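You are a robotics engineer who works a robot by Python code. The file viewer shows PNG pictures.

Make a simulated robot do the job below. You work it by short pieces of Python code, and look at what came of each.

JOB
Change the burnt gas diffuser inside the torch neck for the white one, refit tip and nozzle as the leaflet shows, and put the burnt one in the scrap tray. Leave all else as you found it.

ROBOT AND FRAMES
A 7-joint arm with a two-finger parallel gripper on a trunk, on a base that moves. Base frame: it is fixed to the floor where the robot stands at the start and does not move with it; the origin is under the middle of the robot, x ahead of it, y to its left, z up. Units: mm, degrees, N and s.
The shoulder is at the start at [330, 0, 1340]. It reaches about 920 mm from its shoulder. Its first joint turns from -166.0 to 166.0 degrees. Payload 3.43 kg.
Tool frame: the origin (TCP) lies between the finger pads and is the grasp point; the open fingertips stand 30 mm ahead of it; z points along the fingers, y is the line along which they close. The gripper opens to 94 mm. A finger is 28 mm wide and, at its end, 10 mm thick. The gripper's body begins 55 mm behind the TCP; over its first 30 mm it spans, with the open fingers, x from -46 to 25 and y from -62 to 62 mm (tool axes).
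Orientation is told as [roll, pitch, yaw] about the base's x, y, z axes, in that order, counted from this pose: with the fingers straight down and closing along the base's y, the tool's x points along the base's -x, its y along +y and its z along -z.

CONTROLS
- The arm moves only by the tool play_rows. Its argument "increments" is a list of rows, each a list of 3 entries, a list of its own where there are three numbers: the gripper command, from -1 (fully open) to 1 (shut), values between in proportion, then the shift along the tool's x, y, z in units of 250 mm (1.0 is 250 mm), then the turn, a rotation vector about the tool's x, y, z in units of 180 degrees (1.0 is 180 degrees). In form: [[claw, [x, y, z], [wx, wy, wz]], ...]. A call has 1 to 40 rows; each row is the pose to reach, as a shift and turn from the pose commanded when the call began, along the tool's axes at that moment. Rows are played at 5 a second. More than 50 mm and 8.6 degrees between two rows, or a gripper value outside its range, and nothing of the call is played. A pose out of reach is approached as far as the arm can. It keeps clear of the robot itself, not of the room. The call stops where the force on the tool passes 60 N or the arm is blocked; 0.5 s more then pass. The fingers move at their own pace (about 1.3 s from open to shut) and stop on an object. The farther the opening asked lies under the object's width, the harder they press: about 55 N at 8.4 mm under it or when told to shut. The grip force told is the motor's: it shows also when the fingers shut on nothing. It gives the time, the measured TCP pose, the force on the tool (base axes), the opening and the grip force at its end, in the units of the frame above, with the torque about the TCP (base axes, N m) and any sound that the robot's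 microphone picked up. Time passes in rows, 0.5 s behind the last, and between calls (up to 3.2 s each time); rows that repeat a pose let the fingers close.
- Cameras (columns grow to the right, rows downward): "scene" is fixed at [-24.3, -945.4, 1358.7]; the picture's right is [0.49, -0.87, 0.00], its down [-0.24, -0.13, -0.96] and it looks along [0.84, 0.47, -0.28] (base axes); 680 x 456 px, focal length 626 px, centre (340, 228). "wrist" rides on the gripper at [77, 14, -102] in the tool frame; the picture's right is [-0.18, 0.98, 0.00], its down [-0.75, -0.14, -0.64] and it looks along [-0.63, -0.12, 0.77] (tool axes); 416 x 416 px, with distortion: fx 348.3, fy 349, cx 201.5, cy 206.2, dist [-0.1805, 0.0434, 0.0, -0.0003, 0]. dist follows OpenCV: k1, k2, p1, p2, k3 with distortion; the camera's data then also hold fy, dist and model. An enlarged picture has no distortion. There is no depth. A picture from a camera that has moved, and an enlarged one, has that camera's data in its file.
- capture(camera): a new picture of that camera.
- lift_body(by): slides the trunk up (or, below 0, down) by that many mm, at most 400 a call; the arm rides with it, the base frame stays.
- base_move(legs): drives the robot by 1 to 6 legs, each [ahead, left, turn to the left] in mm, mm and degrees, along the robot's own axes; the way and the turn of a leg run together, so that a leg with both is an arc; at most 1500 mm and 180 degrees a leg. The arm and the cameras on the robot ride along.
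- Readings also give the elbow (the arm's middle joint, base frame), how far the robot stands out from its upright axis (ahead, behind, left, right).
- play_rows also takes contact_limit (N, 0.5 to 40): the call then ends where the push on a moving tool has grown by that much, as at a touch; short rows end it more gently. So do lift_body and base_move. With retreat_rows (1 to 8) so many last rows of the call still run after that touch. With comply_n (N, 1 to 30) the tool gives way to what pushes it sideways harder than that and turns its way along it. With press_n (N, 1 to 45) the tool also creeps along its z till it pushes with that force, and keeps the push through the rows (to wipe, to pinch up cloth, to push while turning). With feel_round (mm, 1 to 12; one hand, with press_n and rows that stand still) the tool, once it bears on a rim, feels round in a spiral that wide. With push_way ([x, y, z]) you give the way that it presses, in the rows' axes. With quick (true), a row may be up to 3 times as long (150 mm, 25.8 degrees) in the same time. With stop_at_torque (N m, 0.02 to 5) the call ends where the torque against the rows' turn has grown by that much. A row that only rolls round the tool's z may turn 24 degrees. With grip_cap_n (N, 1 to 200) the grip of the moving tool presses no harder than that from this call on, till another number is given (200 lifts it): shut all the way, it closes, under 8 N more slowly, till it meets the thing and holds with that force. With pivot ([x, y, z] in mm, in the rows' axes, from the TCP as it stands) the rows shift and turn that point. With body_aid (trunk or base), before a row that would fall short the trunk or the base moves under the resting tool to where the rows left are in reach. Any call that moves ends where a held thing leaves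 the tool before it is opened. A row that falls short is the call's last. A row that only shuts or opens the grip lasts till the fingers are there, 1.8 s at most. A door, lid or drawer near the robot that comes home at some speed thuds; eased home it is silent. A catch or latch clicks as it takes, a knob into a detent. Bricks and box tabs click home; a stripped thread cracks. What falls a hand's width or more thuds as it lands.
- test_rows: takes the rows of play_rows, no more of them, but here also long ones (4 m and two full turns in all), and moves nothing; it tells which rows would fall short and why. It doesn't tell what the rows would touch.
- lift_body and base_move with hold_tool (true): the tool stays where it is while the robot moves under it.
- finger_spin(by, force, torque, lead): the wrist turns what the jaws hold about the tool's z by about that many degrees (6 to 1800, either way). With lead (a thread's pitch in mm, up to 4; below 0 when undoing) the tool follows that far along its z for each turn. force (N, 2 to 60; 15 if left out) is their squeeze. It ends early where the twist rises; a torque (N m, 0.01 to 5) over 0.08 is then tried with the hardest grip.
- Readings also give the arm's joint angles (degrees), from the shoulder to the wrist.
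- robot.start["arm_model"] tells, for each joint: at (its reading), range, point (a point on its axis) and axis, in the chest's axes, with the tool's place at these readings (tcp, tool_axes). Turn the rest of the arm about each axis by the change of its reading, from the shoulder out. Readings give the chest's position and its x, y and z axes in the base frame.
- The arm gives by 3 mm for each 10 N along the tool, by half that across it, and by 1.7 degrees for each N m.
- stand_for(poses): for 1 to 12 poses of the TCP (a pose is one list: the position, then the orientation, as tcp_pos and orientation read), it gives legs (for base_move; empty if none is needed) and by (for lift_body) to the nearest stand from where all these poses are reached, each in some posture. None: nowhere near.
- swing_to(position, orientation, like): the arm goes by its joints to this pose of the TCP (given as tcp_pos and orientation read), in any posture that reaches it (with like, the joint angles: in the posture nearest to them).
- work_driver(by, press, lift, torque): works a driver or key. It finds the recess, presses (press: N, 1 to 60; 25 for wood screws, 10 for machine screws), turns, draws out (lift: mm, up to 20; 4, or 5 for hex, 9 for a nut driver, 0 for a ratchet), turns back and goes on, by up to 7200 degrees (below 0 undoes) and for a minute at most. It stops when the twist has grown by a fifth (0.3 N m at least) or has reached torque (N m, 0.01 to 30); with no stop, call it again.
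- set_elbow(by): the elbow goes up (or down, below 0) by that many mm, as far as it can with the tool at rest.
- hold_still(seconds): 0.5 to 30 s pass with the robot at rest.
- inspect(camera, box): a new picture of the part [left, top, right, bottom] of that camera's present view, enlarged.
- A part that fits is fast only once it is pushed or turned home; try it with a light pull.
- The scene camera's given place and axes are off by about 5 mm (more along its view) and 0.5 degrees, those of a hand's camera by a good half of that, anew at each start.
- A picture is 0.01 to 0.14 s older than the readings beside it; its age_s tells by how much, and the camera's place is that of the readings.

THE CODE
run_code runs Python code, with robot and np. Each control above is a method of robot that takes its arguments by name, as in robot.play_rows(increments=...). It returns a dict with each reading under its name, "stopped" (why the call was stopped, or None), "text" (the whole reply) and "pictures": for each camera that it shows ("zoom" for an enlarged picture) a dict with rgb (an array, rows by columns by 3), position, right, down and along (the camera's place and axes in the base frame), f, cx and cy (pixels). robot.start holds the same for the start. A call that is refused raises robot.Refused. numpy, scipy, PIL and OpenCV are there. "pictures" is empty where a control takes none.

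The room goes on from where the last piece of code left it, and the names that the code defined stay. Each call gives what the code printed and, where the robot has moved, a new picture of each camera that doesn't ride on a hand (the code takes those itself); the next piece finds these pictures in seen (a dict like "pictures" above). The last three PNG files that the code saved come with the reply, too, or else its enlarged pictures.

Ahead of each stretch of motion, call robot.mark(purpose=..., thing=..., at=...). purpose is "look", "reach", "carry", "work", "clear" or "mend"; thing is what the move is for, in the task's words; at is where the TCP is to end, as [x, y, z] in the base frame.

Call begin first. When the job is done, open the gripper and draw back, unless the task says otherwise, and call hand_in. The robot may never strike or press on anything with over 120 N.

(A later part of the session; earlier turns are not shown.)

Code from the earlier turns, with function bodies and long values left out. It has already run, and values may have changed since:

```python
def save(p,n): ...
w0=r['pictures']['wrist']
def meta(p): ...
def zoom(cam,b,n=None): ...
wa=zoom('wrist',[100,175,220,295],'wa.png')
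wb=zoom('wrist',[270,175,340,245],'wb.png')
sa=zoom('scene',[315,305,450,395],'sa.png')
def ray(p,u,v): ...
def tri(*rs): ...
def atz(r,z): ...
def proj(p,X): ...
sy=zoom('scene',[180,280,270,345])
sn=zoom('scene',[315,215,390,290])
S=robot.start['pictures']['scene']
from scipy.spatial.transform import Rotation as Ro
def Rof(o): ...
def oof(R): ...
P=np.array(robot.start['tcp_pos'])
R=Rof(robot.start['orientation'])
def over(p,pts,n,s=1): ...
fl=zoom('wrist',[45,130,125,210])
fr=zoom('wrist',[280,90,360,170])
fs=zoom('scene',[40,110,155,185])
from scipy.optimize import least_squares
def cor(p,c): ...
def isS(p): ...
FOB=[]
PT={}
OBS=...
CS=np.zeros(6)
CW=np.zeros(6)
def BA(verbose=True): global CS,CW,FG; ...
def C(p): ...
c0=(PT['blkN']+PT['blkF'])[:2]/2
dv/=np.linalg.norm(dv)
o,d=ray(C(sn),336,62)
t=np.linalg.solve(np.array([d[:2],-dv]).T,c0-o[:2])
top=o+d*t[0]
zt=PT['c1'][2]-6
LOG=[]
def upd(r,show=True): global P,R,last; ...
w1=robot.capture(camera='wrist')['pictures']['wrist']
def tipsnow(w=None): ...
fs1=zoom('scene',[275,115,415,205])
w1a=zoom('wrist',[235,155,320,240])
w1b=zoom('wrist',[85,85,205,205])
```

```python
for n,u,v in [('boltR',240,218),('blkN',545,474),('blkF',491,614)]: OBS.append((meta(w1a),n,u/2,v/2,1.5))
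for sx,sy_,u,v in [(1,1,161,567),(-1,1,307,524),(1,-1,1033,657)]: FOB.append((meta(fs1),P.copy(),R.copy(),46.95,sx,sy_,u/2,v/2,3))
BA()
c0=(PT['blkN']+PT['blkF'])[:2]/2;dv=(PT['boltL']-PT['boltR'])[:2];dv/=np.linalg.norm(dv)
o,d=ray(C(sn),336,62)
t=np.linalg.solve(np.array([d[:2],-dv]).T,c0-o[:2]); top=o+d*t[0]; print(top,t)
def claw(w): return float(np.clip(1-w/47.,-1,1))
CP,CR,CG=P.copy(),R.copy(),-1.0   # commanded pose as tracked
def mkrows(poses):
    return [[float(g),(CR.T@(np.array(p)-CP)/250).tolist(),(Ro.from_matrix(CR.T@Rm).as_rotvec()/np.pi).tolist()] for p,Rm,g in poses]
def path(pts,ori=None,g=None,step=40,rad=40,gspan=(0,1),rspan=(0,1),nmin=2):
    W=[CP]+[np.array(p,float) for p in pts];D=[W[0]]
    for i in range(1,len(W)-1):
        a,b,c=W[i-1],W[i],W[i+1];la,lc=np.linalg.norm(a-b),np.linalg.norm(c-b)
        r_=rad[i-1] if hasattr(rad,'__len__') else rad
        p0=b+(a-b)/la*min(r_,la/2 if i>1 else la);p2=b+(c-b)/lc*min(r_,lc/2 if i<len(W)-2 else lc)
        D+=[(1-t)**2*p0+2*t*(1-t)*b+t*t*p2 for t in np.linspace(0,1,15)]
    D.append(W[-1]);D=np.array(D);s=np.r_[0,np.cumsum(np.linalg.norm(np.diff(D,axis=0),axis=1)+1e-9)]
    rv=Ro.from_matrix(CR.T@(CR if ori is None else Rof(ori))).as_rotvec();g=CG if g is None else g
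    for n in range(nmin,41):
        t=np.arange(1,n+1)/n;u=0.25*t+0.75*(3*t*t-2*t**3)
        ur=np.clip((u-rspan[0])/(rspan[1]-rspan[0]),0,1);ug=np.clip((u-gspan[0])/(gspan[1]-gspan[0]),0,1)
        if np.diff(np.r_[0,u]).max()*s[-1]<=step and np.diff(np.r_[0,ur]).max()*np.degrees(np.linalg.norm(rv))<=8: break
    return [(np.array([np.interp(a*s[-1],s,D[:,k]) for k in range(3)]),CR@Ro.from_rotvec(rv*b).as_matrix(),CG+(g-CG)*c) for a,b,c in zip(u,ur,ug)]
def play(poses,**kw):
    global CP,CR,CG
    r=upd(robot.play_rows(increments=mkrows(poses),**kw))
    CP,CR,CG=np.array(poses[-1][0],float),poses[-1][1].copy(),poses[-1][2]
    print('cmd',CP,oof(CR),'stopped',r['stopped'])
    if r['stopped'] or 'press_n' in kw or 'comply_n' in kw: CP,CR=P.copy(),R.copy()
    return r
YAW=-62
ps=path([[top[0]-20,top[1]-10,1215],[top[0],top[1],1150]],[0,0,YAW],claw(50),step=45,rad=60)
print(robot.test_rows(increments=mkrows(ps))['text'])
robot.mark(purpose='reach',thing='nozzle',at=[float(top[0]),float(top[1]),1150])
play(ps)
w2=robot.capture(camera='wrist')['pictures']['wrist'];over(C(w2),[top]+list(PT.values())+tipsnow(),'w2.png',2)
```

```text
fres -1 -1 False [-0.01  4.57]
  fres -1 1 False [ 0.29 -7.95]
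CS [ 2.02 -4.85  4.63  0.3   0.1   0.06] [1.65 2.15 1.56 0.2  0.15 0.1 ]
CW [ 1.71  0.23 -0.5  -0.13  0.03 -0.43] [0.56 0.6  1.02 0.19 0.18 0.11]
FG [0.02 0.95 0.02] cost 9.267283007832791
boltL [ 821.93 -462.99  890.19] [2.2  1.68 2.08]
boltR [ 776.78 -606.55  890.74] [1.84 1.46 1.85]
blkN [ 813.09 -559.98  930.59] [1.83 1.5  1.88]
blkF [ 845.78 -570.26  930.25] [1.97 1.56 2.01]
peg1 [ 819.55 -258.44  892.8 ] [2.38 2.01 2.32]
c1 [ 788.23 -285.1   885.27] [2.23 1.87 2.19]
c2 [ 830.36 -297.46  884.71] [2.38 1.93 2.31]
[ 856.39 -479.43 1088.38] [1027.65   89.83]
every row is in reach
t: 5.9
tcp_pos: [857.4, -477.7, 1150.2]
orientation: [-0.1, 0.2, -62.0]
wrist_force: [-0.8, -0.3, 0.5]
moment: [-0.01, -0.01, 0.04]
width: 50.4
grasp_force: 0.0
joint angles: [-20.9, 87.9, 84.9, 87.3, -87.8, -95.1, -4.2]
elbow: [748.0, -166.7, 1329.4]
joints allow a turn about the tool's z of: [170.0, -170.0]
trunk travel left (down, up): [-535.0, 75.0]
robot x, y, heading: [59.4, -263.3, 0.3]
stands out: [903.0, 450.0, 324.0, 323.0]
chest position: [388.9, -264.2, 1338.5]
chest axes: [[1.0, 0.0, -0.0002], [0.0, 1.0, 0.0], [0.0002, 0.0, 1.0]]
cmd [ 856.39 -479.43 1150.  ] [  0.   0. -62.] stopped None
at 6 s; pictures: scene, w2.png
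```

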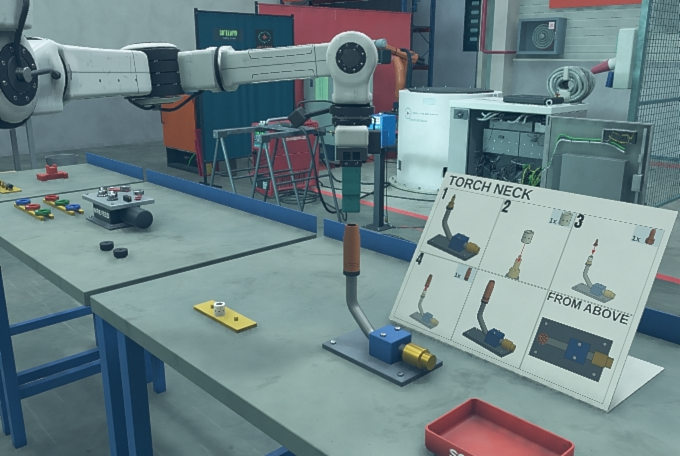

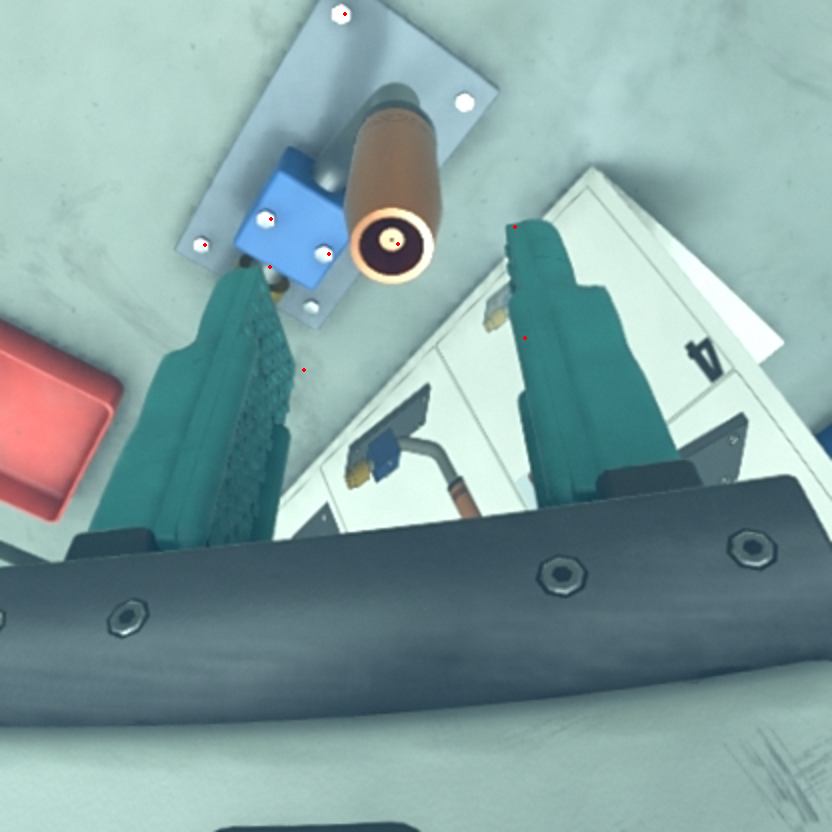

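```python
for w,l in [(w0,robot.start),(w1,LOG[0]),(w2,LOG[1])]:
    R_=Rof(l['orientation']);print(R_.T@(w['position']-np.array(l['tcp_pos'])),(R_.T@np.array([w['right'],w['down'],w['along']]).T).T.ravel().round(4).tolist())
print(meta(w2)); print(meta(robot.capture(camera='wrist')['pictures']['wrist']))
w2a=zoom('wrist',[160,35,230,150]);over(C(w2a),[top],'a.png',2)
w2b=zoom('wrist',[85,0,245,160]);over(C(w2b),PT.values(),'b.png',2)
s2=zoom('scene',[315,185,390,260]);over(C(s2),tipsnow()+[top],'c.png',2)
```

```text
[  77.9    14.92 -102.13] [-0.1831, 0.983, -0.0011, -0.7547, -0.1413, -0.6407, -0.63, -0.1165, 0.7678]
[  78.3    14.72 -101.63] [-0.1834, 0.983, -0.0029, -0.7531, -0.1424, -0.6425, -0.632, -0.1157, 0.7664]
[  78.53   13.41 -101.55] [-0.1833, 0.983, 0.0013, -0.7537, -0.1396, -0.6422, -0.6311, -0.1186, 0.7666]
{'position': array([ 832.7, -402.3, 1252. ]), 'right': array([ 0.95,  0.3 , -0.  ]), 'down': array([ 0.23, -0.73,  0.64]), 'along': array([ 0.19, -0.61, -0.77]), 'f': 348.3, 'cx': 201.5, 'cy': 206.2, 'fy': 349.0, 'dist': array([-0.18,  0.04,  0.  , -0.  ,  0.  ]), 'model': 'radial', 'age_s': 0.123}
{'position': array([ 832.7, -402.3, 1252. ]), 'right': array([ 0.95,  0.3 , -0.  ]), 'down': array([ 0.23, -0.73,  0.64]), 'along': array([ 0.19, -0.61, -0.77]), 'f': 348.3, 'cx': 201.5, 'cy': 206.2, 'fy': 349.0, 'dist': array([-0.18,  0.04,  0.  , -0.  ,  0.  ]), 'model': 'radial', 'age_s': 0.123}
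at 6 s; pictures: a.png, b.png, c.png
```

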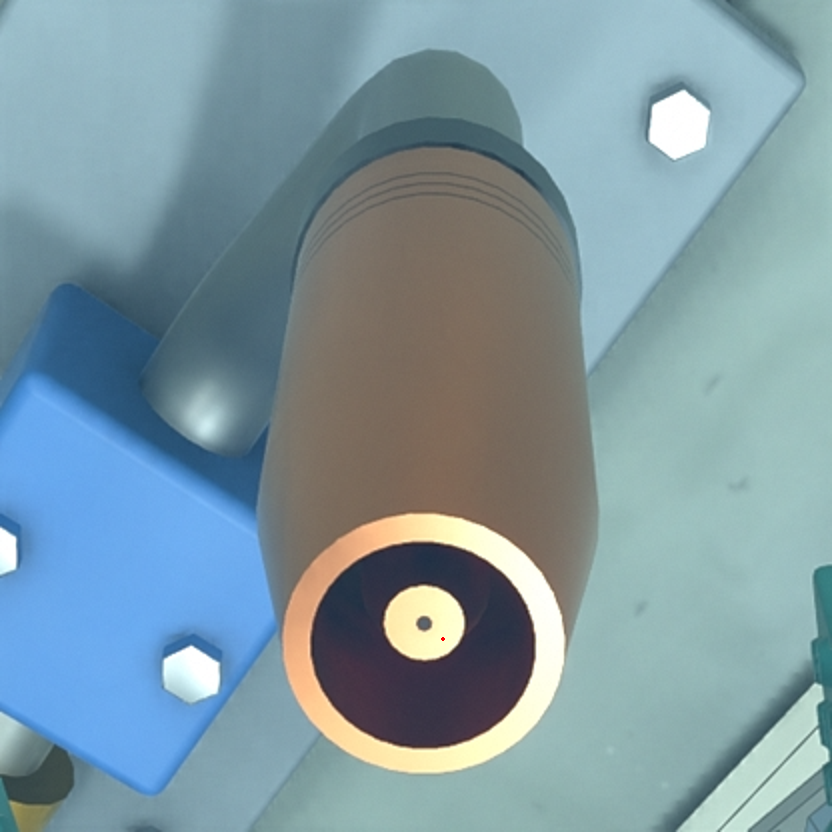

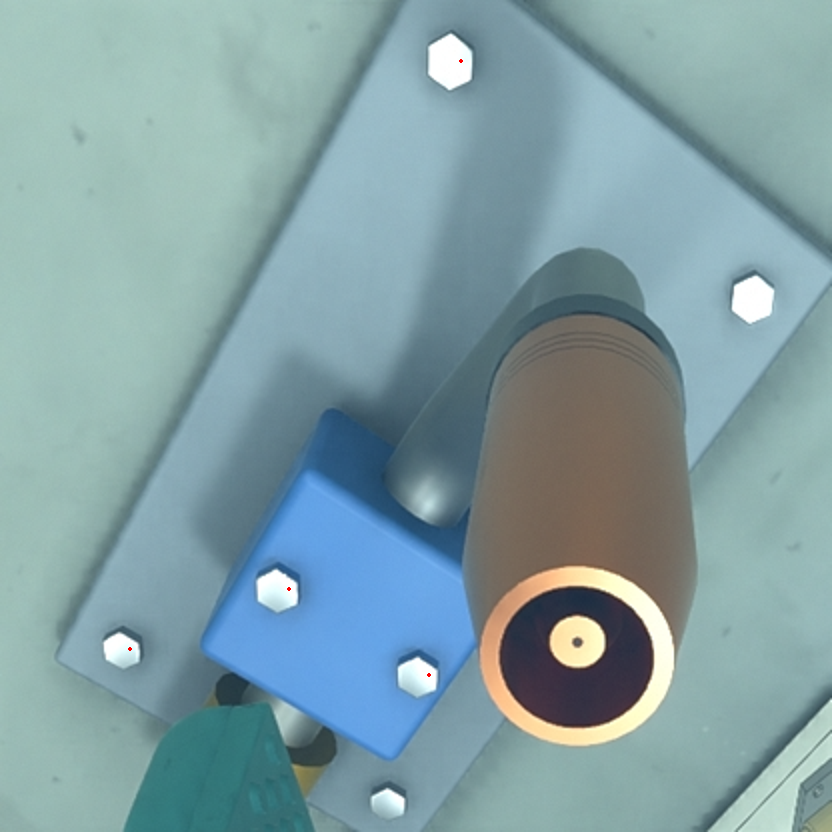

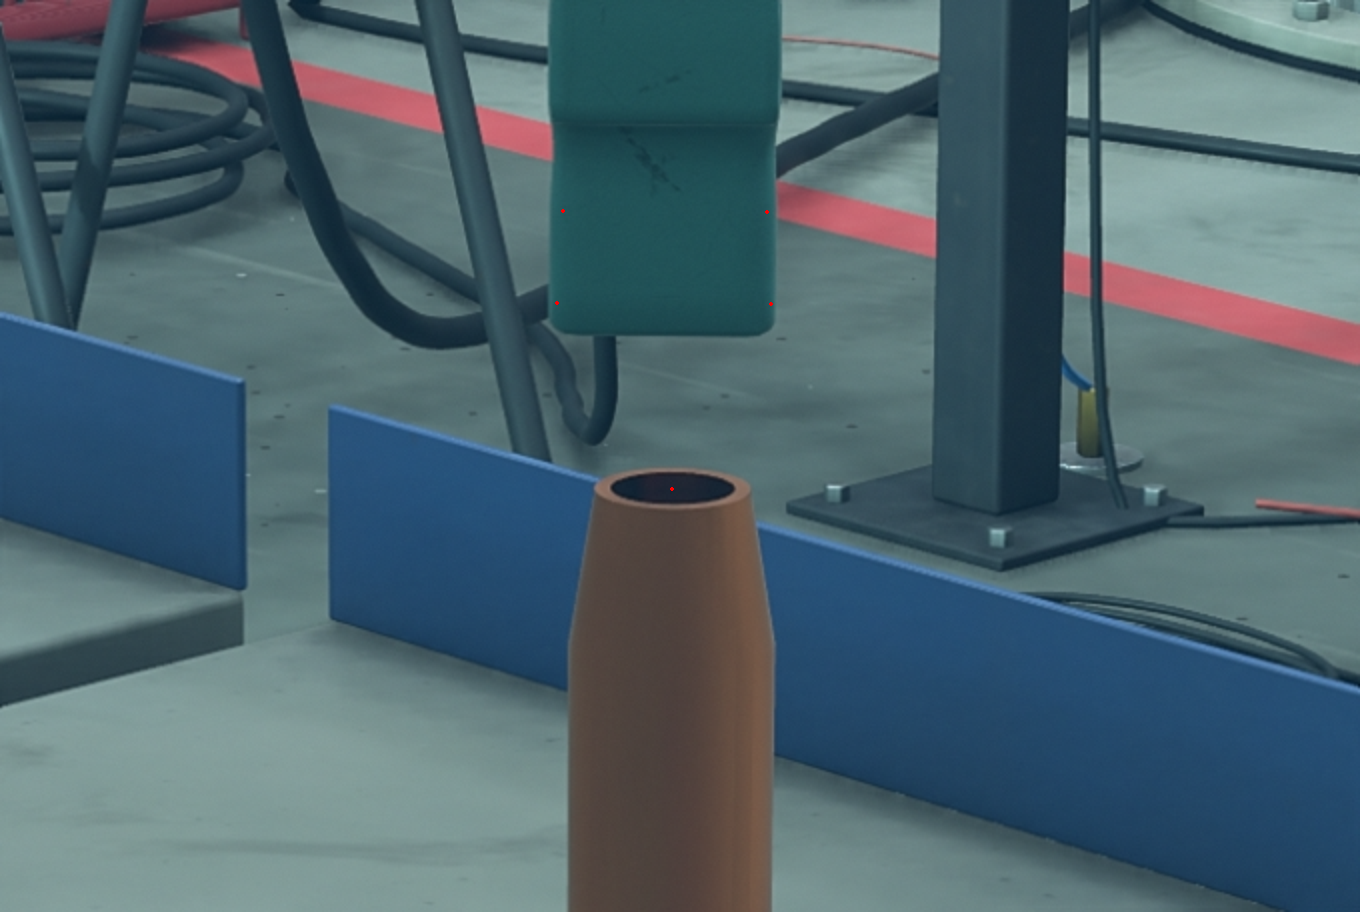

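```python
MM=[(meta(w0),robot.start['tcp_pos'],robot.start['orientation']),(meta(w1),LOG[0]['tcp_pos'],LOG[0]['orientation']),(meta(w2),LOG[1]['tcp_pos'],LOG[1]['orientation'])]
def axes(w): return np.array([w['right'],w['down'],w['along']],float).T
MP=np.mean([Rof(o).T@(w['position']-np.array(p)) for w,p,o in MM],axis=0)
MR=Ro.from_matrix(np.array([Rof(o).T@axes(w) for w,p,o in MM])).mean().as_matrix()
def tcpof(w):
    R_=Ro.from_matrix(axes(w)@MR.T).as_matrix(); return w['position']-R_@MP,R_
for w,p,o in MM: a,b=tcpof(w);print(a,oof(b),p,o)
FOB=[(f[0],*tcpof(w0 if i<7 else w1),*f[3:]) for i,f in enumerate(FOB)]
for n,u,v in [('boltL',450,62),('boltR',122,650),('blkN',278,591),('blkF',418,677)]: OBS.append((meta(w2b),n,u/2,v/2,1.))
OBS+=[(meta(w2a),'top',424/2,645/2,2),(meta(s2),'top',672.5/2,488/2,1)];PT['top']=top.copy()
P2,R2=tcpof(w2)
for sx,u,v in [(1,555,305),(-1,771,306)]: FOB.append((meta(s2),P2,R2,25.2,sx,-1,u/2,v/2,np.array([1.5,5])))
BA()
def tipsw(w,wd=None):
    P_,R_=tcpof(w);h=(last['width'] if wd is None else wd)/2+FG[1]
    return [P_+R_@np.array([x,y,30]) for x in(-14,14) for y in(-h,h)]
w2c=zoom('wrist',[105,125,180,200]);over(C(w2c),tipsw(w2),'a.png',2)
w2d=zoom('wrist',[225,100,300,175]);over(C(w2d),tipsw(w2),'b.png',2)
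print(R2.T@(PT['top']-P2))
```

```text
[ 436.31 -395.17 1281.55] [-0.07  0.08  0.01] [436.1, -395.8, 1281.3] [-0.1, 0.0, 0.0]
[ 495.76 -659.56 1280.73] [ 0.   -0.07 -0.01] [495.7, -660.1, 1280.8] [-0.1, 0.0, 0.0]
[ 856.24 -478.01 1150.03] [ -0.23   0.19 -62.  ] [857.4, -477.7, 1150.2] [-0.1, 0.2, -62.0]
  fres -1 -1 False [0.34 5.55]
  fres -1 1 False [ 0.44 -7.18]
CS [ 1.17 -4.59  4.4   0.32  0.14  0.13] [0.9  1.21 0.92 0.1  0.06 0.08]
CW [ 2.75  0.57 -0.64 -0.05 -0.09 -0.43] [0.26 0.38 0.76 0.08 0.06 0.1 ]
FG [0.05 0.97 0.03] cost 11.501590484700765
boltL [ 820.28 -463.27  891.09] [0.55 0.46 1.12]
boltR [ 775.13 -606.71  891.67] [0.57 0.46 0.93]
blkN [ 811.3  -560.33  931.57] [0.5  0.43 0.93]
blkF [ 843.86 -570.65  931.23] [0.49 0.43 0.98]
peg1 [ 817.77 -259.32  893.99] [1.76 1.03 1.65]
c1 [ 786.63 -285.8   886.41] [1.65 0.95 1.6 ]
c2 [ 828.61 -298.2   885.83] [1.73 0.95 1.62]
top [ 855.63 -479.84 1088.93] [0.32 0.34 0.77]
[-1.54 -1.15 61.1 ]
at 6 s; pictures: a.png, b.png
```

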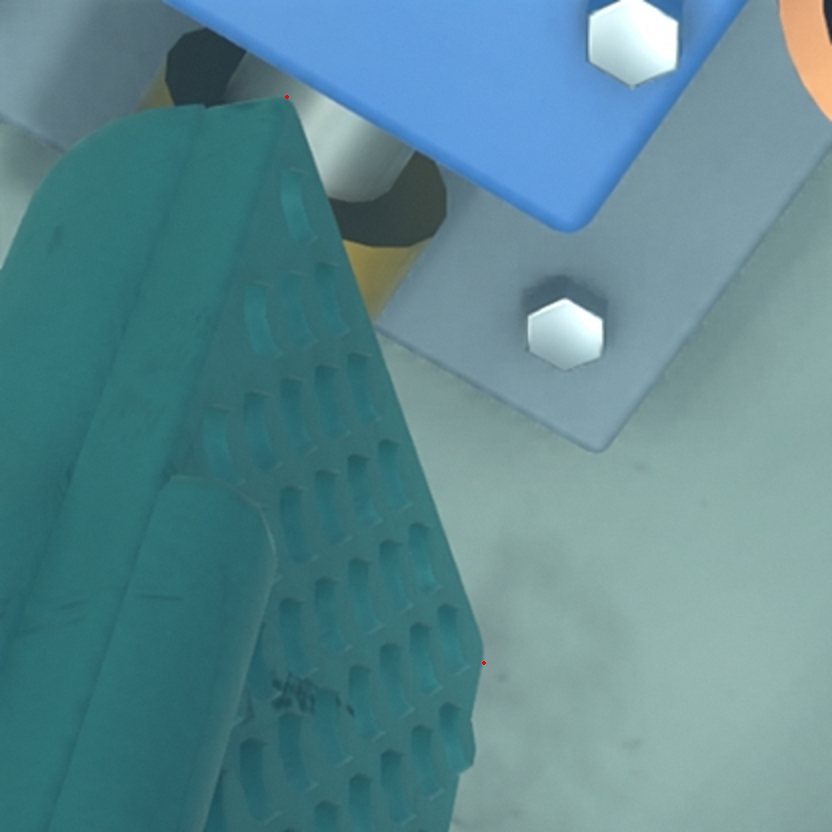

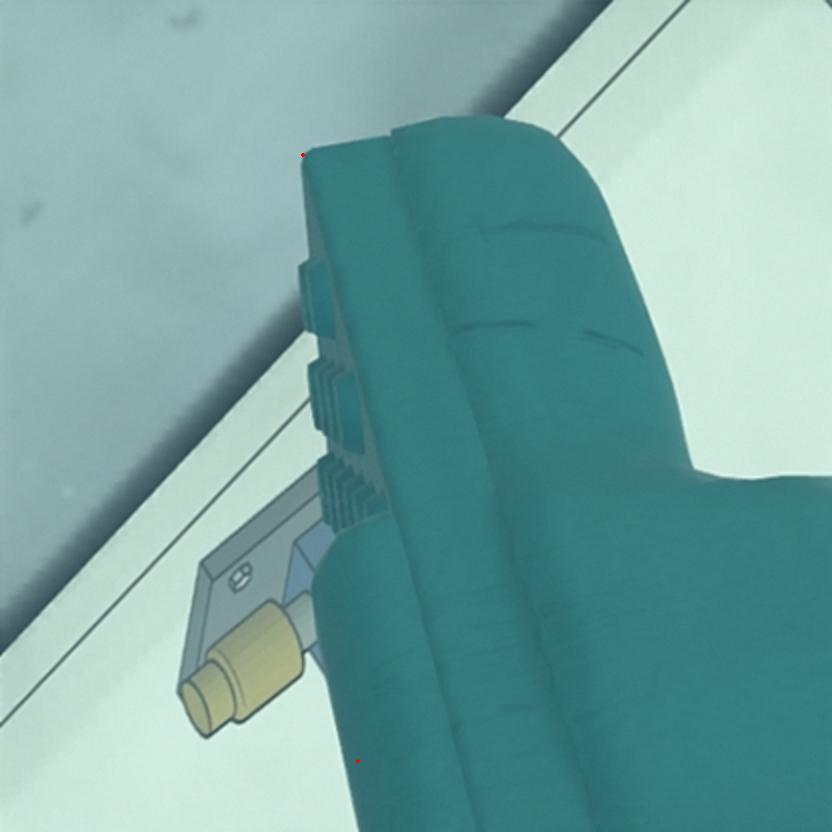

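```python
AX=PT['top'][:2].copy()
CP=np.array([856.4,-478.2,1150.05]);CR=Rof([-.12,.15,-62])
def mark(pu,th,at): robot.mark(purpose=pu,thing=th,at=[float(round(a,1)) for a in at])
def wcap(n=None):
    w=robot.capture(camera='wrist')['pictures']['wrist']; a,b=tcpof(w); print('tcp by cam',a,oof(b))
    MM.append((meta(w),last['tcp_pos'],last['orientation']))
    if n: over(w,[],n,2)
    return w
def zat(cam,X,half,n=None,pts=[],s=2):
    p=C(S) if cam=='scene' else C(robot.capture(camera='wrist')['pictures']['wrist'])
    u,v=proj(p,X);hu=half*(1.49 if cam=='scene' else 1);W,H=(680,456) if cam=='scene' else (416,416)
    u=np.clip(u,hu,W-hu);v=np.clip(v,half,H-half)
    z=zoom(cam,[u-hu,v-half,u+hu,v+half])
    if n: over(C(z),pts,n,s)
    return z
def circ(c,r,n=24): return [np.array(c,float)+r*np.array([np.cos(a),np.sin(a),0]) for a in np.arange(n)*2*np.pi/n]
mark('reach','nozzle',[*AX,1056])
play(path([[*AX,1125],[*AX,1056]],[0,0,YAW],claw(42),step=25))
if not last['stopped']:
    play([(CP,CR,1.0)]*3)
w3=wcap('a.png'); s3=zat('scene',[*AX,1030],38,'b.png',tipsw(w3)+circ([*AX,1011],14))
```

```text
t: 7.8
tcp_pos: [855.5, -480.1, 1058.6]
orientation: [0.0, 0.1, -61.9]
wrist_force: [-0.1, 0.5, -0.4]
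moment: [-0.02, 0.0, -0.04]
width: 41.4
grasp_force: 0.1
joint angles: [-20.7, 80.3, 90.9, 86.2, -80.4, -88.6, -3.8]
elbow: [744.6, -166.2, 1280.7]
joints allow a turn about the tool's z of: [170.0, -180.0]
trunk travel left (down, up): [-535.0, 75.0]
robot x, y, heading: [59.4, -263.3, 0.3]
stands out: [900.0, 450.0, 324.0, 323.0]
chest position: [390.2, -263.0, 1339.5]
chest axes: [[1.0, 0.0, -0.0002], [0.0, 1.0, 0.0], [0.0002, 0.0, 1.0]]
cmd [ 855.63 -479.84 1056.  ] [  0.   0. -62.] stopped None
t: 9.2
tcp_pos: [854.4, -478.9, 1058.2]
orientation: [0.2, 0.1, -61.8]
wrist_force: [3.2, 1.4, 0.5]
mean force: [1.77, 0.72, 0.01]
moment: [0.0, -0.07, 0.03]
width: 27.0
grasp_force: 55.0
joint angles: [-20.7, 80.4, 90.8, 86.1, -80.3, -88.6, -3.7]
elbow: [744.0, -172.6, 1280.0]
joints allow a turn about the tool's z of: [170.0, -180.0]
trunk travel left (down, up): [-535.0, 75.0]
robot x, y, heading: [59.4, -263.3, 0.3]
stands out: [901.0, 450.0, 324.0, 323.0]
chest position: [390.3, -262.9, 1339.5]
chest axes: [[1.0, 0.0, -0.0003], [0.0, 1.0, 0.0], [0.0003, 0.0, 1.0]]
cmd [ 855.63 -479.84 1056.  ] [  0.   0. -62.] stopped None
tcp by cam [ 856.17 -481.56 1057.21] [  0.19   0.05 -61.96]
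at 9 s; pictures: scene, a.png, b.png
```

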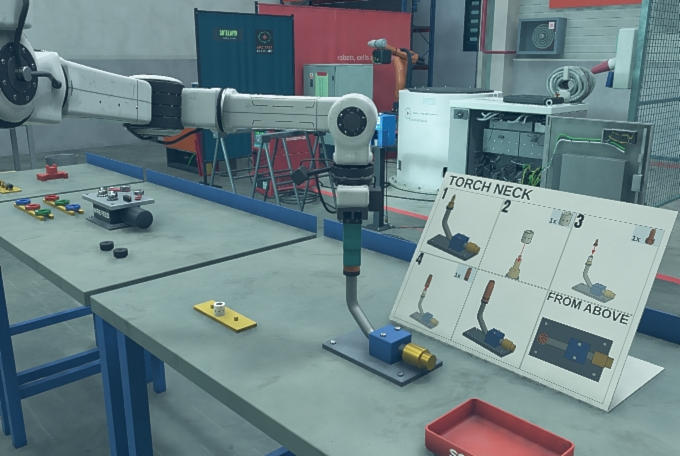

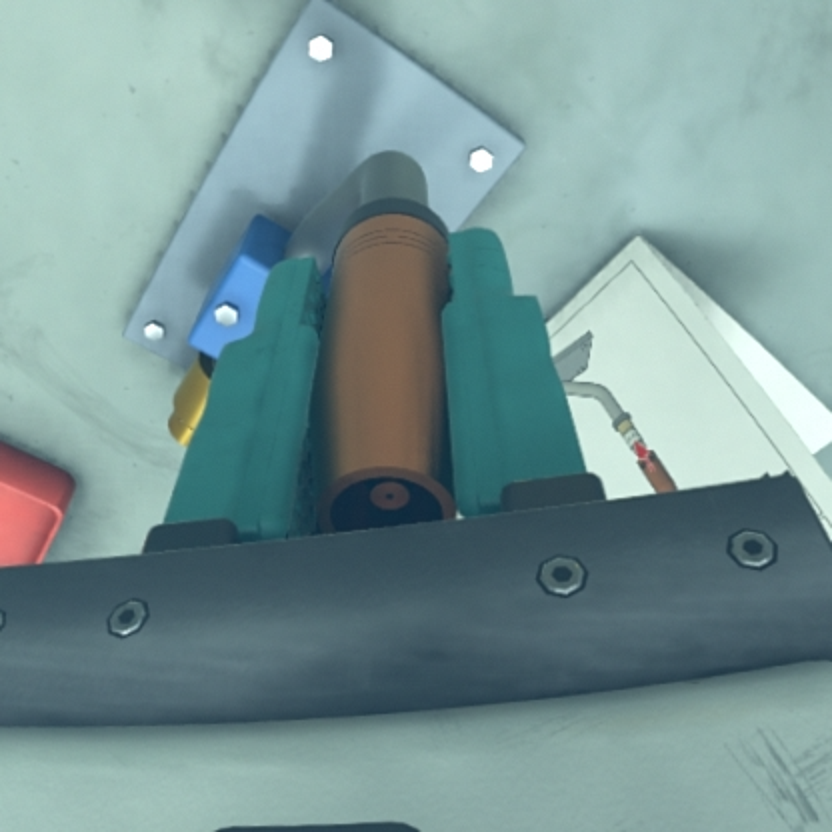

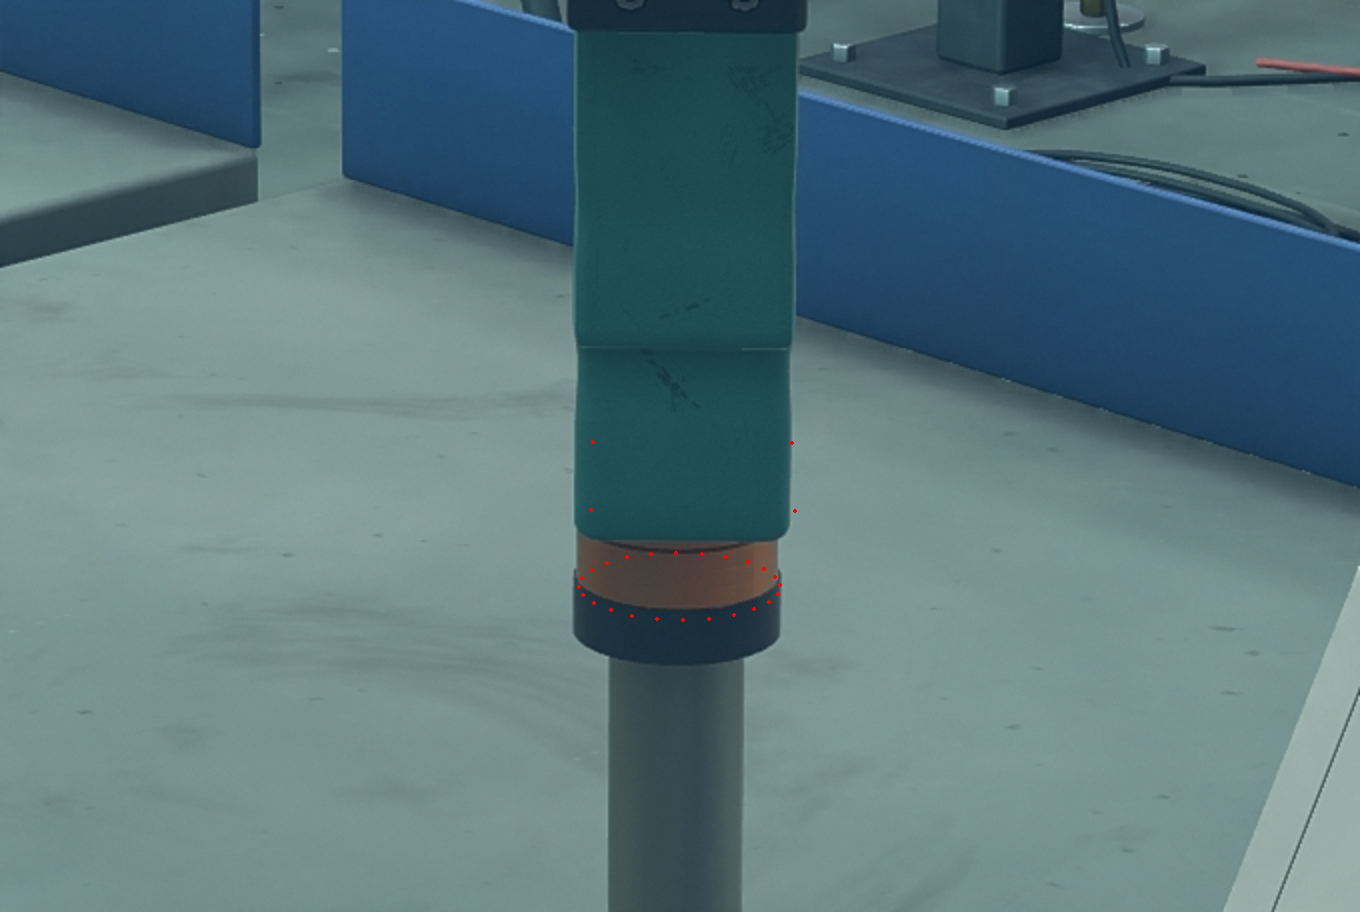

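```python
w3b=zoom('wrist',[60,0,270,210]); w3c=zoom('wrist',[150,70,240,160])
mark('work','nozzle',[*AX,1084])
play([(CP+[0,0,dz],CR,1.0) for dz in (3,7,11,15,19,23,28)],contact_limit=38)
w4=wcap('a.png'); s4=zat('scene',[*AX,1030],38,'b.png')
```

```text
t: 11.0
tcp_pos: [855.3, -480.4, 1085.3]
orientation: [0.2, 0.2, -61.8]
wrist_force: [2.1, 2.1, -2.2]
moment: [0.06, -0.07, -0.01]
width: 27.0
grasp_force: 55.0
joint angles: [-20.7, 83.0, 89.5, 87.0, -82.8, -90.3, -4.3]
elbow: [748.5, -168.5, 1293.7]
joints allow a turn about the tool's z of: [170.0, -170.0]
trunk travel left (down, up): [-535.0, 75.0]
robot x, y, heading: [59.4, -263.3, 0.3]
stands out: [900.0, 450.0, 324.0, 323.0]
chest position: [390.3, -263.7, 1339.1]
chest axes: [[1.0, 0.0, -0.0003], [0.0, 1.0, 0.0], [0.0003, 0.0, 1.0]]
heard: pop
cmd [ 855.63 -479.84 1084.  ] [  0.   0. -62.] stopped None
tcp by cam [ 854.64 -480.94 1084.07] [ -0.     0.19 -62.04]
at 11 s; pictures: scene, a.png, b.png
```

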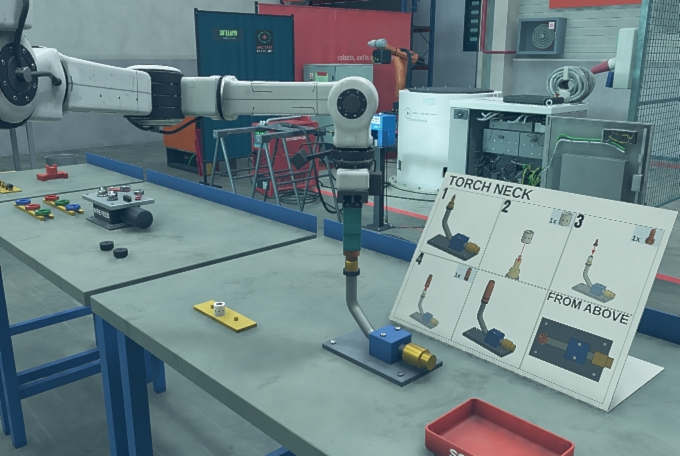

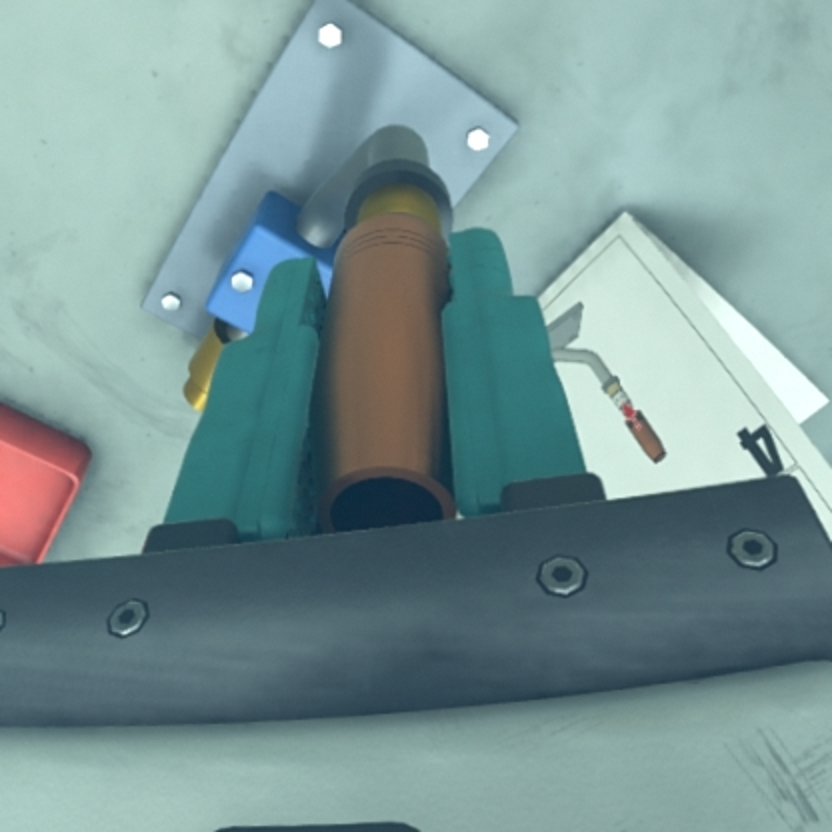

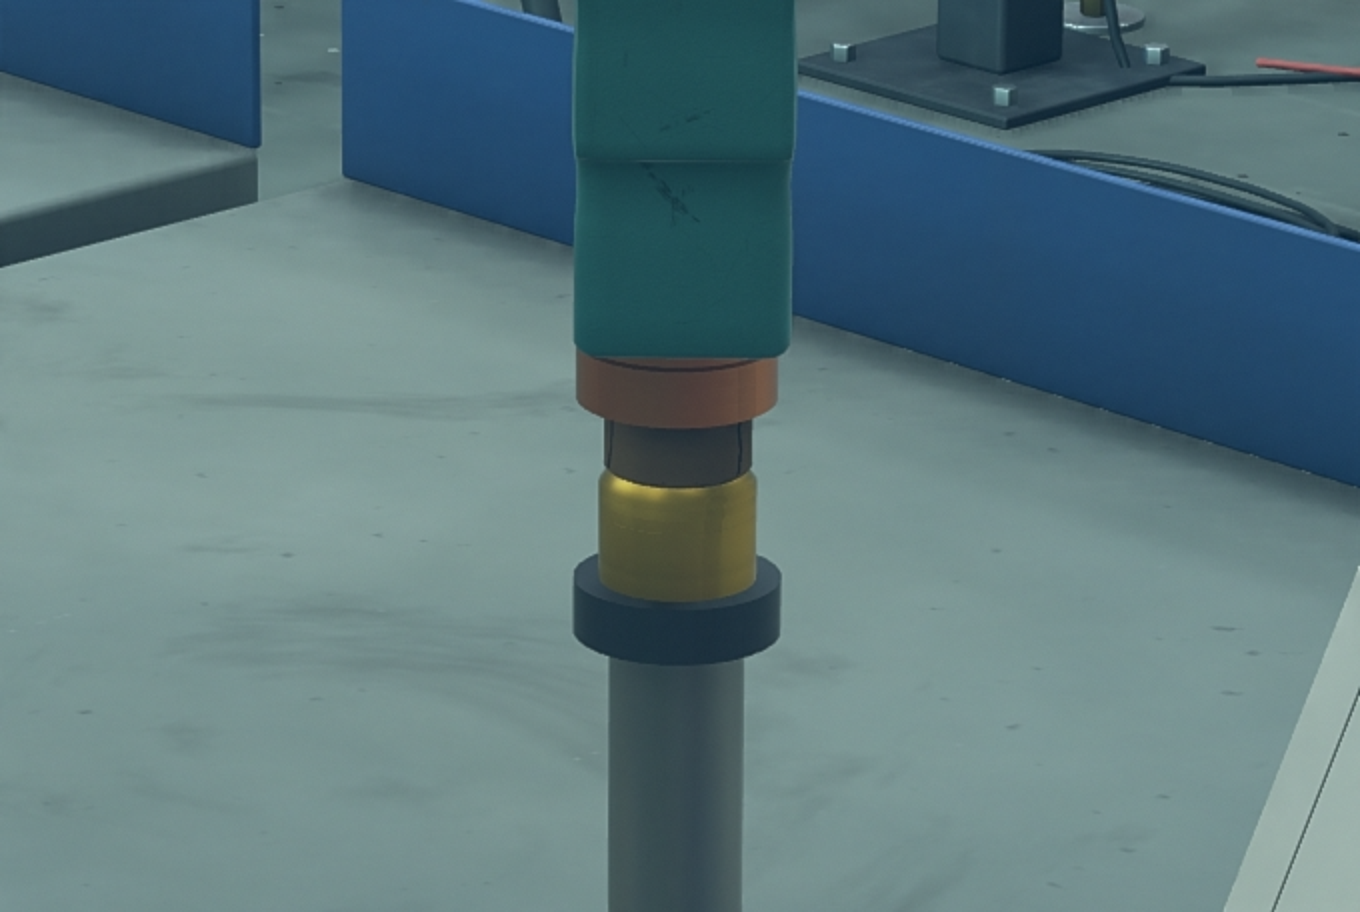

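```python
w4b=zoom('wrist',[60,0,270,210]); w4c=zoom('wrist',[150,55,240,145])
TY=np.array([np.cos(np.radians(28)),np.sin(np.radians(28))]);TX=np.array([-TY[1],TY[0]])
NZ=np.array([750.,-385.]); A1=AX+0.4*TY
ps=path([[*A1,1110],[*A1,1185],[*NZ,1150],[*NZ,934]],step=40,rad=[10,40,90])
print(len(ps),robot.test_rows(increments=mkrows(ps))['text']); print(np.array([p[0] for p in ps]))
mark('carry','nozzle',[*NZ,925])
play(ps)
if not last['stopped']:
    play([(CP+[0,0,-dz],CR,1.0) for dz in np.arange(2,17,1.5)],contact_limit=3)
w5=wcap('a.png'); s5=zat('scene',[*NZ,900],38,'b.png',circ([*NZ,880],14)); s5t=zat('scene',[*AX,1050],38,'c.png')
```

```text
15 every row is in reach
[[ 855.78 -479.76 1095.07]
 [ 855.96 -479.66 1113.45]
 [ 855.98 -479.66 1138.02]
 [ 852.83 -476.84 1166.97]
 [ 830.6  -456.99 1176.45]
 [ 804.22 -433.43 1167.91]
 [ 778.36 -410.33 1152.77]
 [ 759.72 -393.68 1123.79]
 [ 751.49 -386.33 1087.53]
 [ 750.   -385.   1051.24]
 [ 750.   -385.   1017.66]
 [ 750.   -385.    988.02]
 [ 750.   -385.    963.45]
 [ 750.   -385.    945.07]
 [ 750.   -385.    934.  ]]
t: 15.2
tcp_pos: [751.1, -385.4, 934.1]
orientation: [0.1, 0.0, -61.8]
wrist_force: [-0.6, 0.6, -1.0]
moment: [0.02, -0.01, 0.03]
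width: 27.0
grasp_force: 55.1
joint angles: [-40.0, 70.4, 106.2, 107.0, -66.1, -81.2, -9.8]
elbow: [674.6, -66.3, 1204.2]
joints allow a turn about the tool's z of: [190.0, -190.0]
trunk travel left (down, up): [-535.0, 75.0]
robot x, y, heading: [59.4, -263.3, 0.3]
stands out: [798.0, 450.0, 324.0, 323.0]
chest position: [390.2, -263.7, 1339.4]
chest axes: [[1.0, 0.0, -0.0002], [0.0, 1.0, 0.0], [0.0002, 0.0, 1.0]]
cmd [ 750. -385.  934.] [  0.   0. -62.] stopped None
t: 17.7
tcp_pos: [750.1, -386.3, 921.9]
orientation: [0.1, 0.0, -62.0]
wrist_force: [0.2, -0.8, -0.9]
moment: [0.02, 0.02, 0.02]
width: 27.0
grasp_force: 55.6
joint angles: [-39.9, 69.3, 107.0, 106.1, -65.0, -80.5, -9.4]
elbow: [678.3, -70.3, 1198.1]
joints allow a turn about the tool's z of: [190.0, -190.0]
trunk travel left (down, up): [-535.0, 75.0]
robot x, y, heading: [59.4, -263.3, 0.3]
stands out: [798.0, 450.0, 324.0, 323.0]
chest position: [390.2, -263.7, 1339.4]
chest axes: [[1.0, 0.0, -0.0002], [0.0, 1.0, 0.0], [0.0002, 0.0, 1.0]]
stopped in row 10: the force on the tool changed by as much as was asked; the commanded pose now lies on the row's line, as far along as the tool got
cmd [ 750.  -385.   918.5] [  0.   0. -62.] stopped stopped in row 10: the force on the tool changed by as much as was asked; the commanded pose now lies on the row's line, as far along as the tool got
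tcp by cam [ 749.56 -387.17  921.67] [  0.11   0.03 -61.96]
at 18 s; pictures: scene, a.png, b.png, c.png
```

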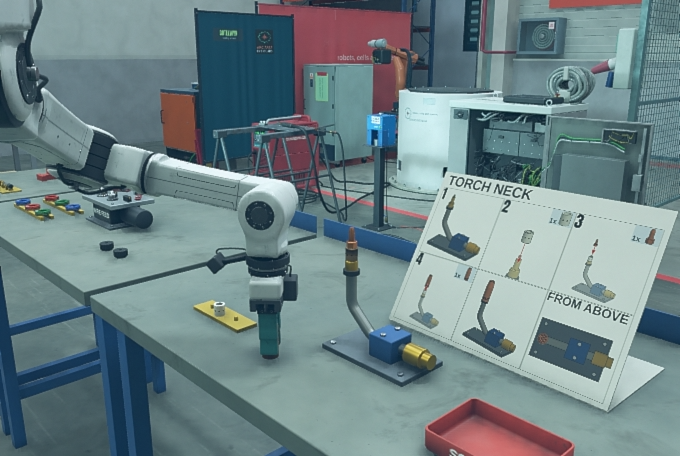

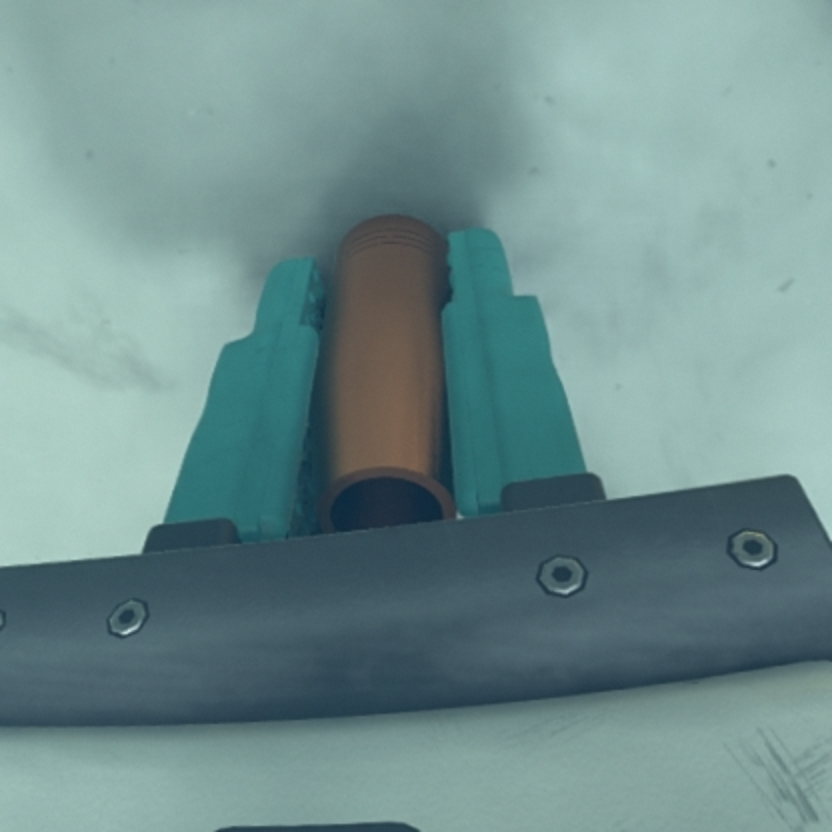

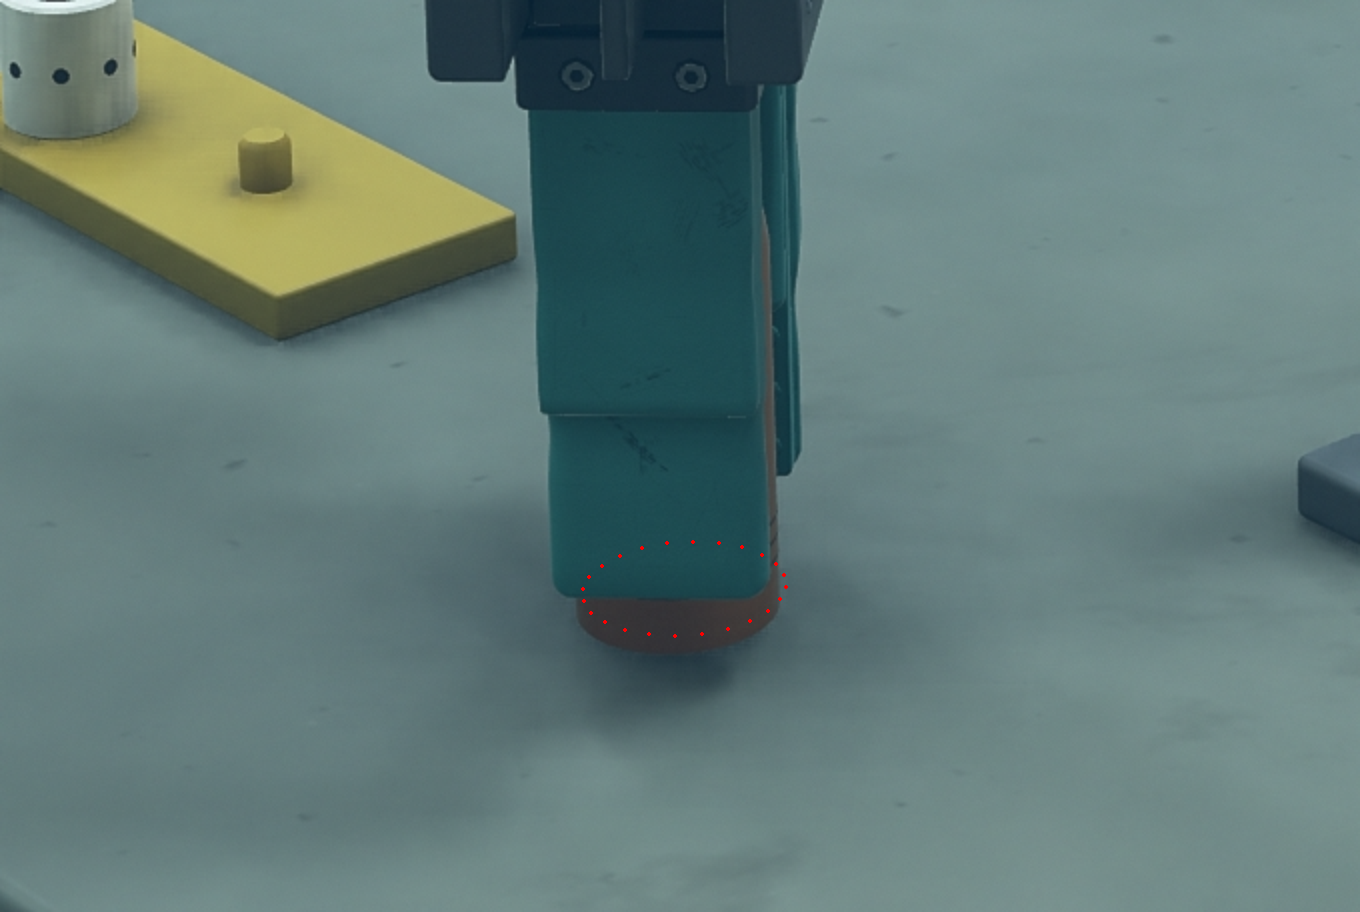

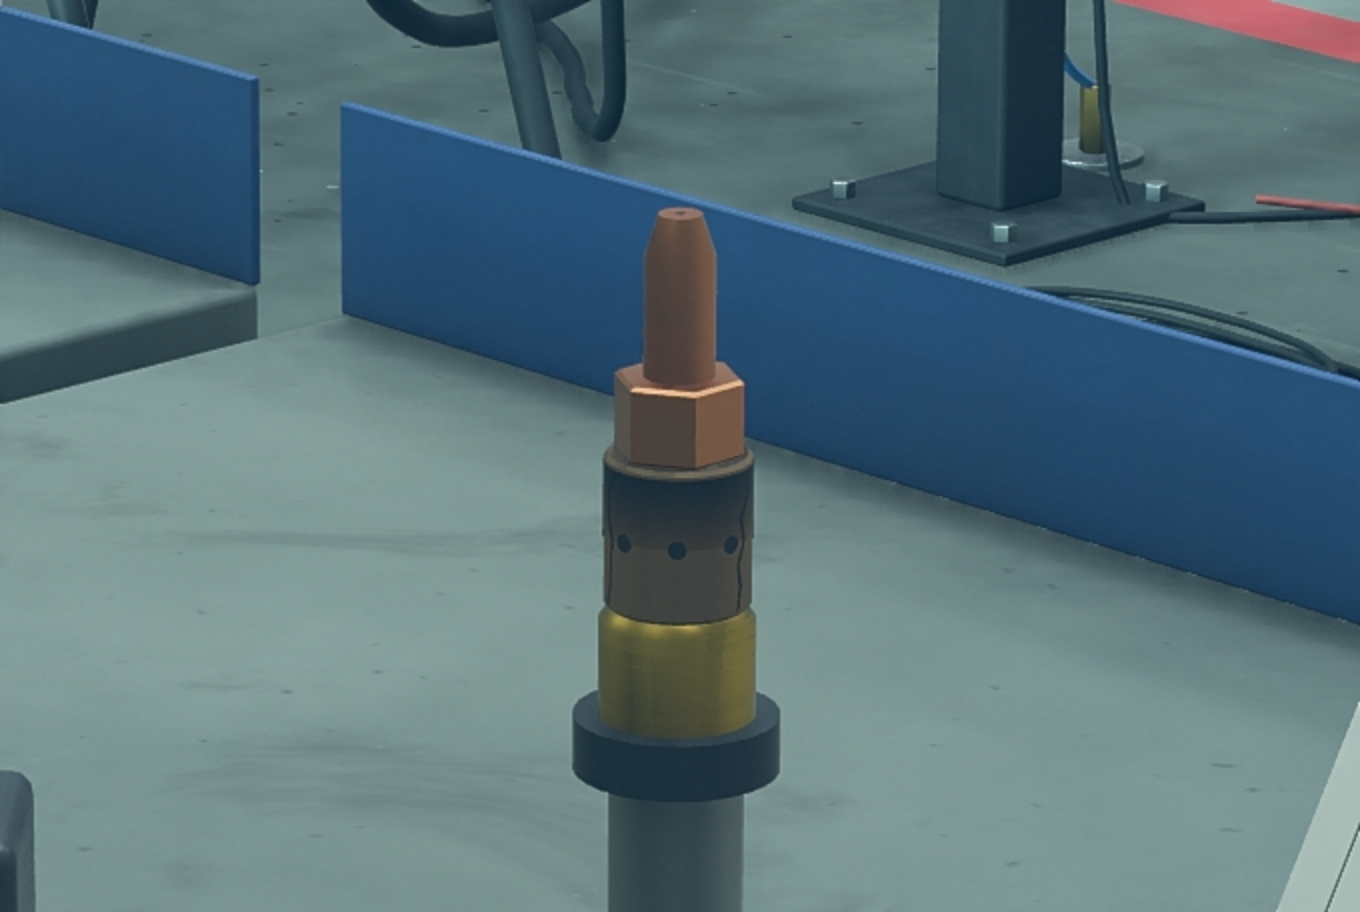

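```python
w5c=zoom('wrist',[150,70,240,160])
def zof(p,u,v,xy):
    o,d=ray(C(p),u,v); t=(np.array(xy)-o[:2])@d[:2]/(d[:2]@d[:2]); return o+d*t
for n,u,v in [('collar',676.5,712),('seat',677.5,600),('difftop',678.5,457),('hexbot',680,447),('hextop',680,376),('tiptop',680.5,214)]: print(n,zof(s5t,u/2,v/2,AX))
CP=np.array([*NZ,921.5]);CR=Rof([0,0,-62]);NZZ=921.5
A0=AX+0.7*TX+0.45*TY
mark('clear','nozzle',[*NZ,1000])
ps=[(CP.copy(),CR,claw(42))]*2
CG=claw(42)
ps+=path([[*NZ,1130],[*A0,1165],[*A0,1102]],[0,0,-78],claw(34),step=40,rad=[110,35],gspan=(.4,.7),rspan=(.3,.9))
print(np.array([p[0] for p in ps]))
play(ps[:1])
mark('reach','tip',[*A0,1102])
play(ps[2:])
w6=wcap(); w6a=zat('wrist',[*AX,1065],45,'a.png'); s6=zat('scene',[*AX,1050],38,'b.png')
```

```text
collar [ 855.45 -479.51 1012.58]
seat [ 855.49 -479.58 1029.02]
difftop [ 855.52 -479.64 1049.81]
hexbot [ 855.61 -479.82 1051.26]
hextop [ 855.59 -479.78 1061.49]
tiptop [ 855.59 -479.77 1084.64]
[[ 750.   -385.    921.5 ]
 [ 750.   -385.    921.5 ]
 [ 750.   -385.    933.47]
 [ 750.   -385.    953.91]
 [ 750.   -385.    981.27]
 [ 750.   -385.   1014.01]
 [ 751.18 -386.05 1050.55]
 [ 757.23 -391.43 1088.52]
 [ 771.65 -404.26 1122.89]
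 [ 795.49 -425.46 1144.48]
 [ 821.92 -448.97 1153.81]
 [ 845.89 -470.29 1156.68]
 [ 855.58 -478.91 1134.4 ]
 [ 855.69 -479.01 1113.97]
 [ 855.69 -479.01 1102.  ]]
t: 18.7
tcp_pos: [750.3, -386.3, 921.6]
orientation: [0.1, 0.0, -62.0]
wrist_force: [0.0, 1.0, -0.1]
mean force: [0.08, -0.15, -0.34]
moment: [0.02, -0.01, -0.03]
width: 42.0
grasp_force: 0.0
joint angles: [-39.9, 69.3, 107.1, 106.0, -65.0, -80.4, -9.3]
elbow: [677.6, -69.9, 1198.7]
joints allow a turn about the tool's z of: [190.0, -190.0]
trunk travel left (down, up): [-535.0, 75.0]
robot x, y, heading: [59.4, -263.3, 0.3]
stands out: [798.0, 450.0, 324.0, 323.0]
chest position: [390.2, -263.7, 1339.4]
chest axes: [[1.0, 0.0, -0.0002], [0.0, 1.0, 0.0], [0.0002, 0.0, 1.0]]
cmd [ 750.  -385.   921.5] [  0.   0. -62.] stopped None
t: 21.7
tcp_pos: [856.8, -481.5, 1102.8]
orientation: [0.0, 0.1, -77.9]
wrist_force: [-0.1, 0.0, -0.7]
moment: [0.05, 0.01, 0.01]
width: 34.4
grasp_force: 0.0
joint angles: [-20.6, 83.8, 87.7, 86.8, -83.6, -91.9, 12.0]
elbow: [749.0, -170.2, 1301.4]
joints allow a turn about the tool's z of: [160.0, -190.0]
trunk travel left (down, up): [-535.0, 75.0]
robot x, y, heading: [59.4, -263.3, 0.3]
stands out: [903.0, 450.0, 324.0, 323.0]
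chest position: [390.2, -263.7, 1339.6]
chest axes: [[1.0, -0.0001, -0.0002], [0.0001, 1.0, 0.0], [0.0002, 0.0, 1.0]]
cmd [ 855.69 -479.01 1102.  ] [  0.   0. -78.] stopped None
tcp by cam [ 856.98 -481.71 1101.95] [  0.     0.06 -77.96]
at 22 s; pictures: scene, a.png, b.png
```

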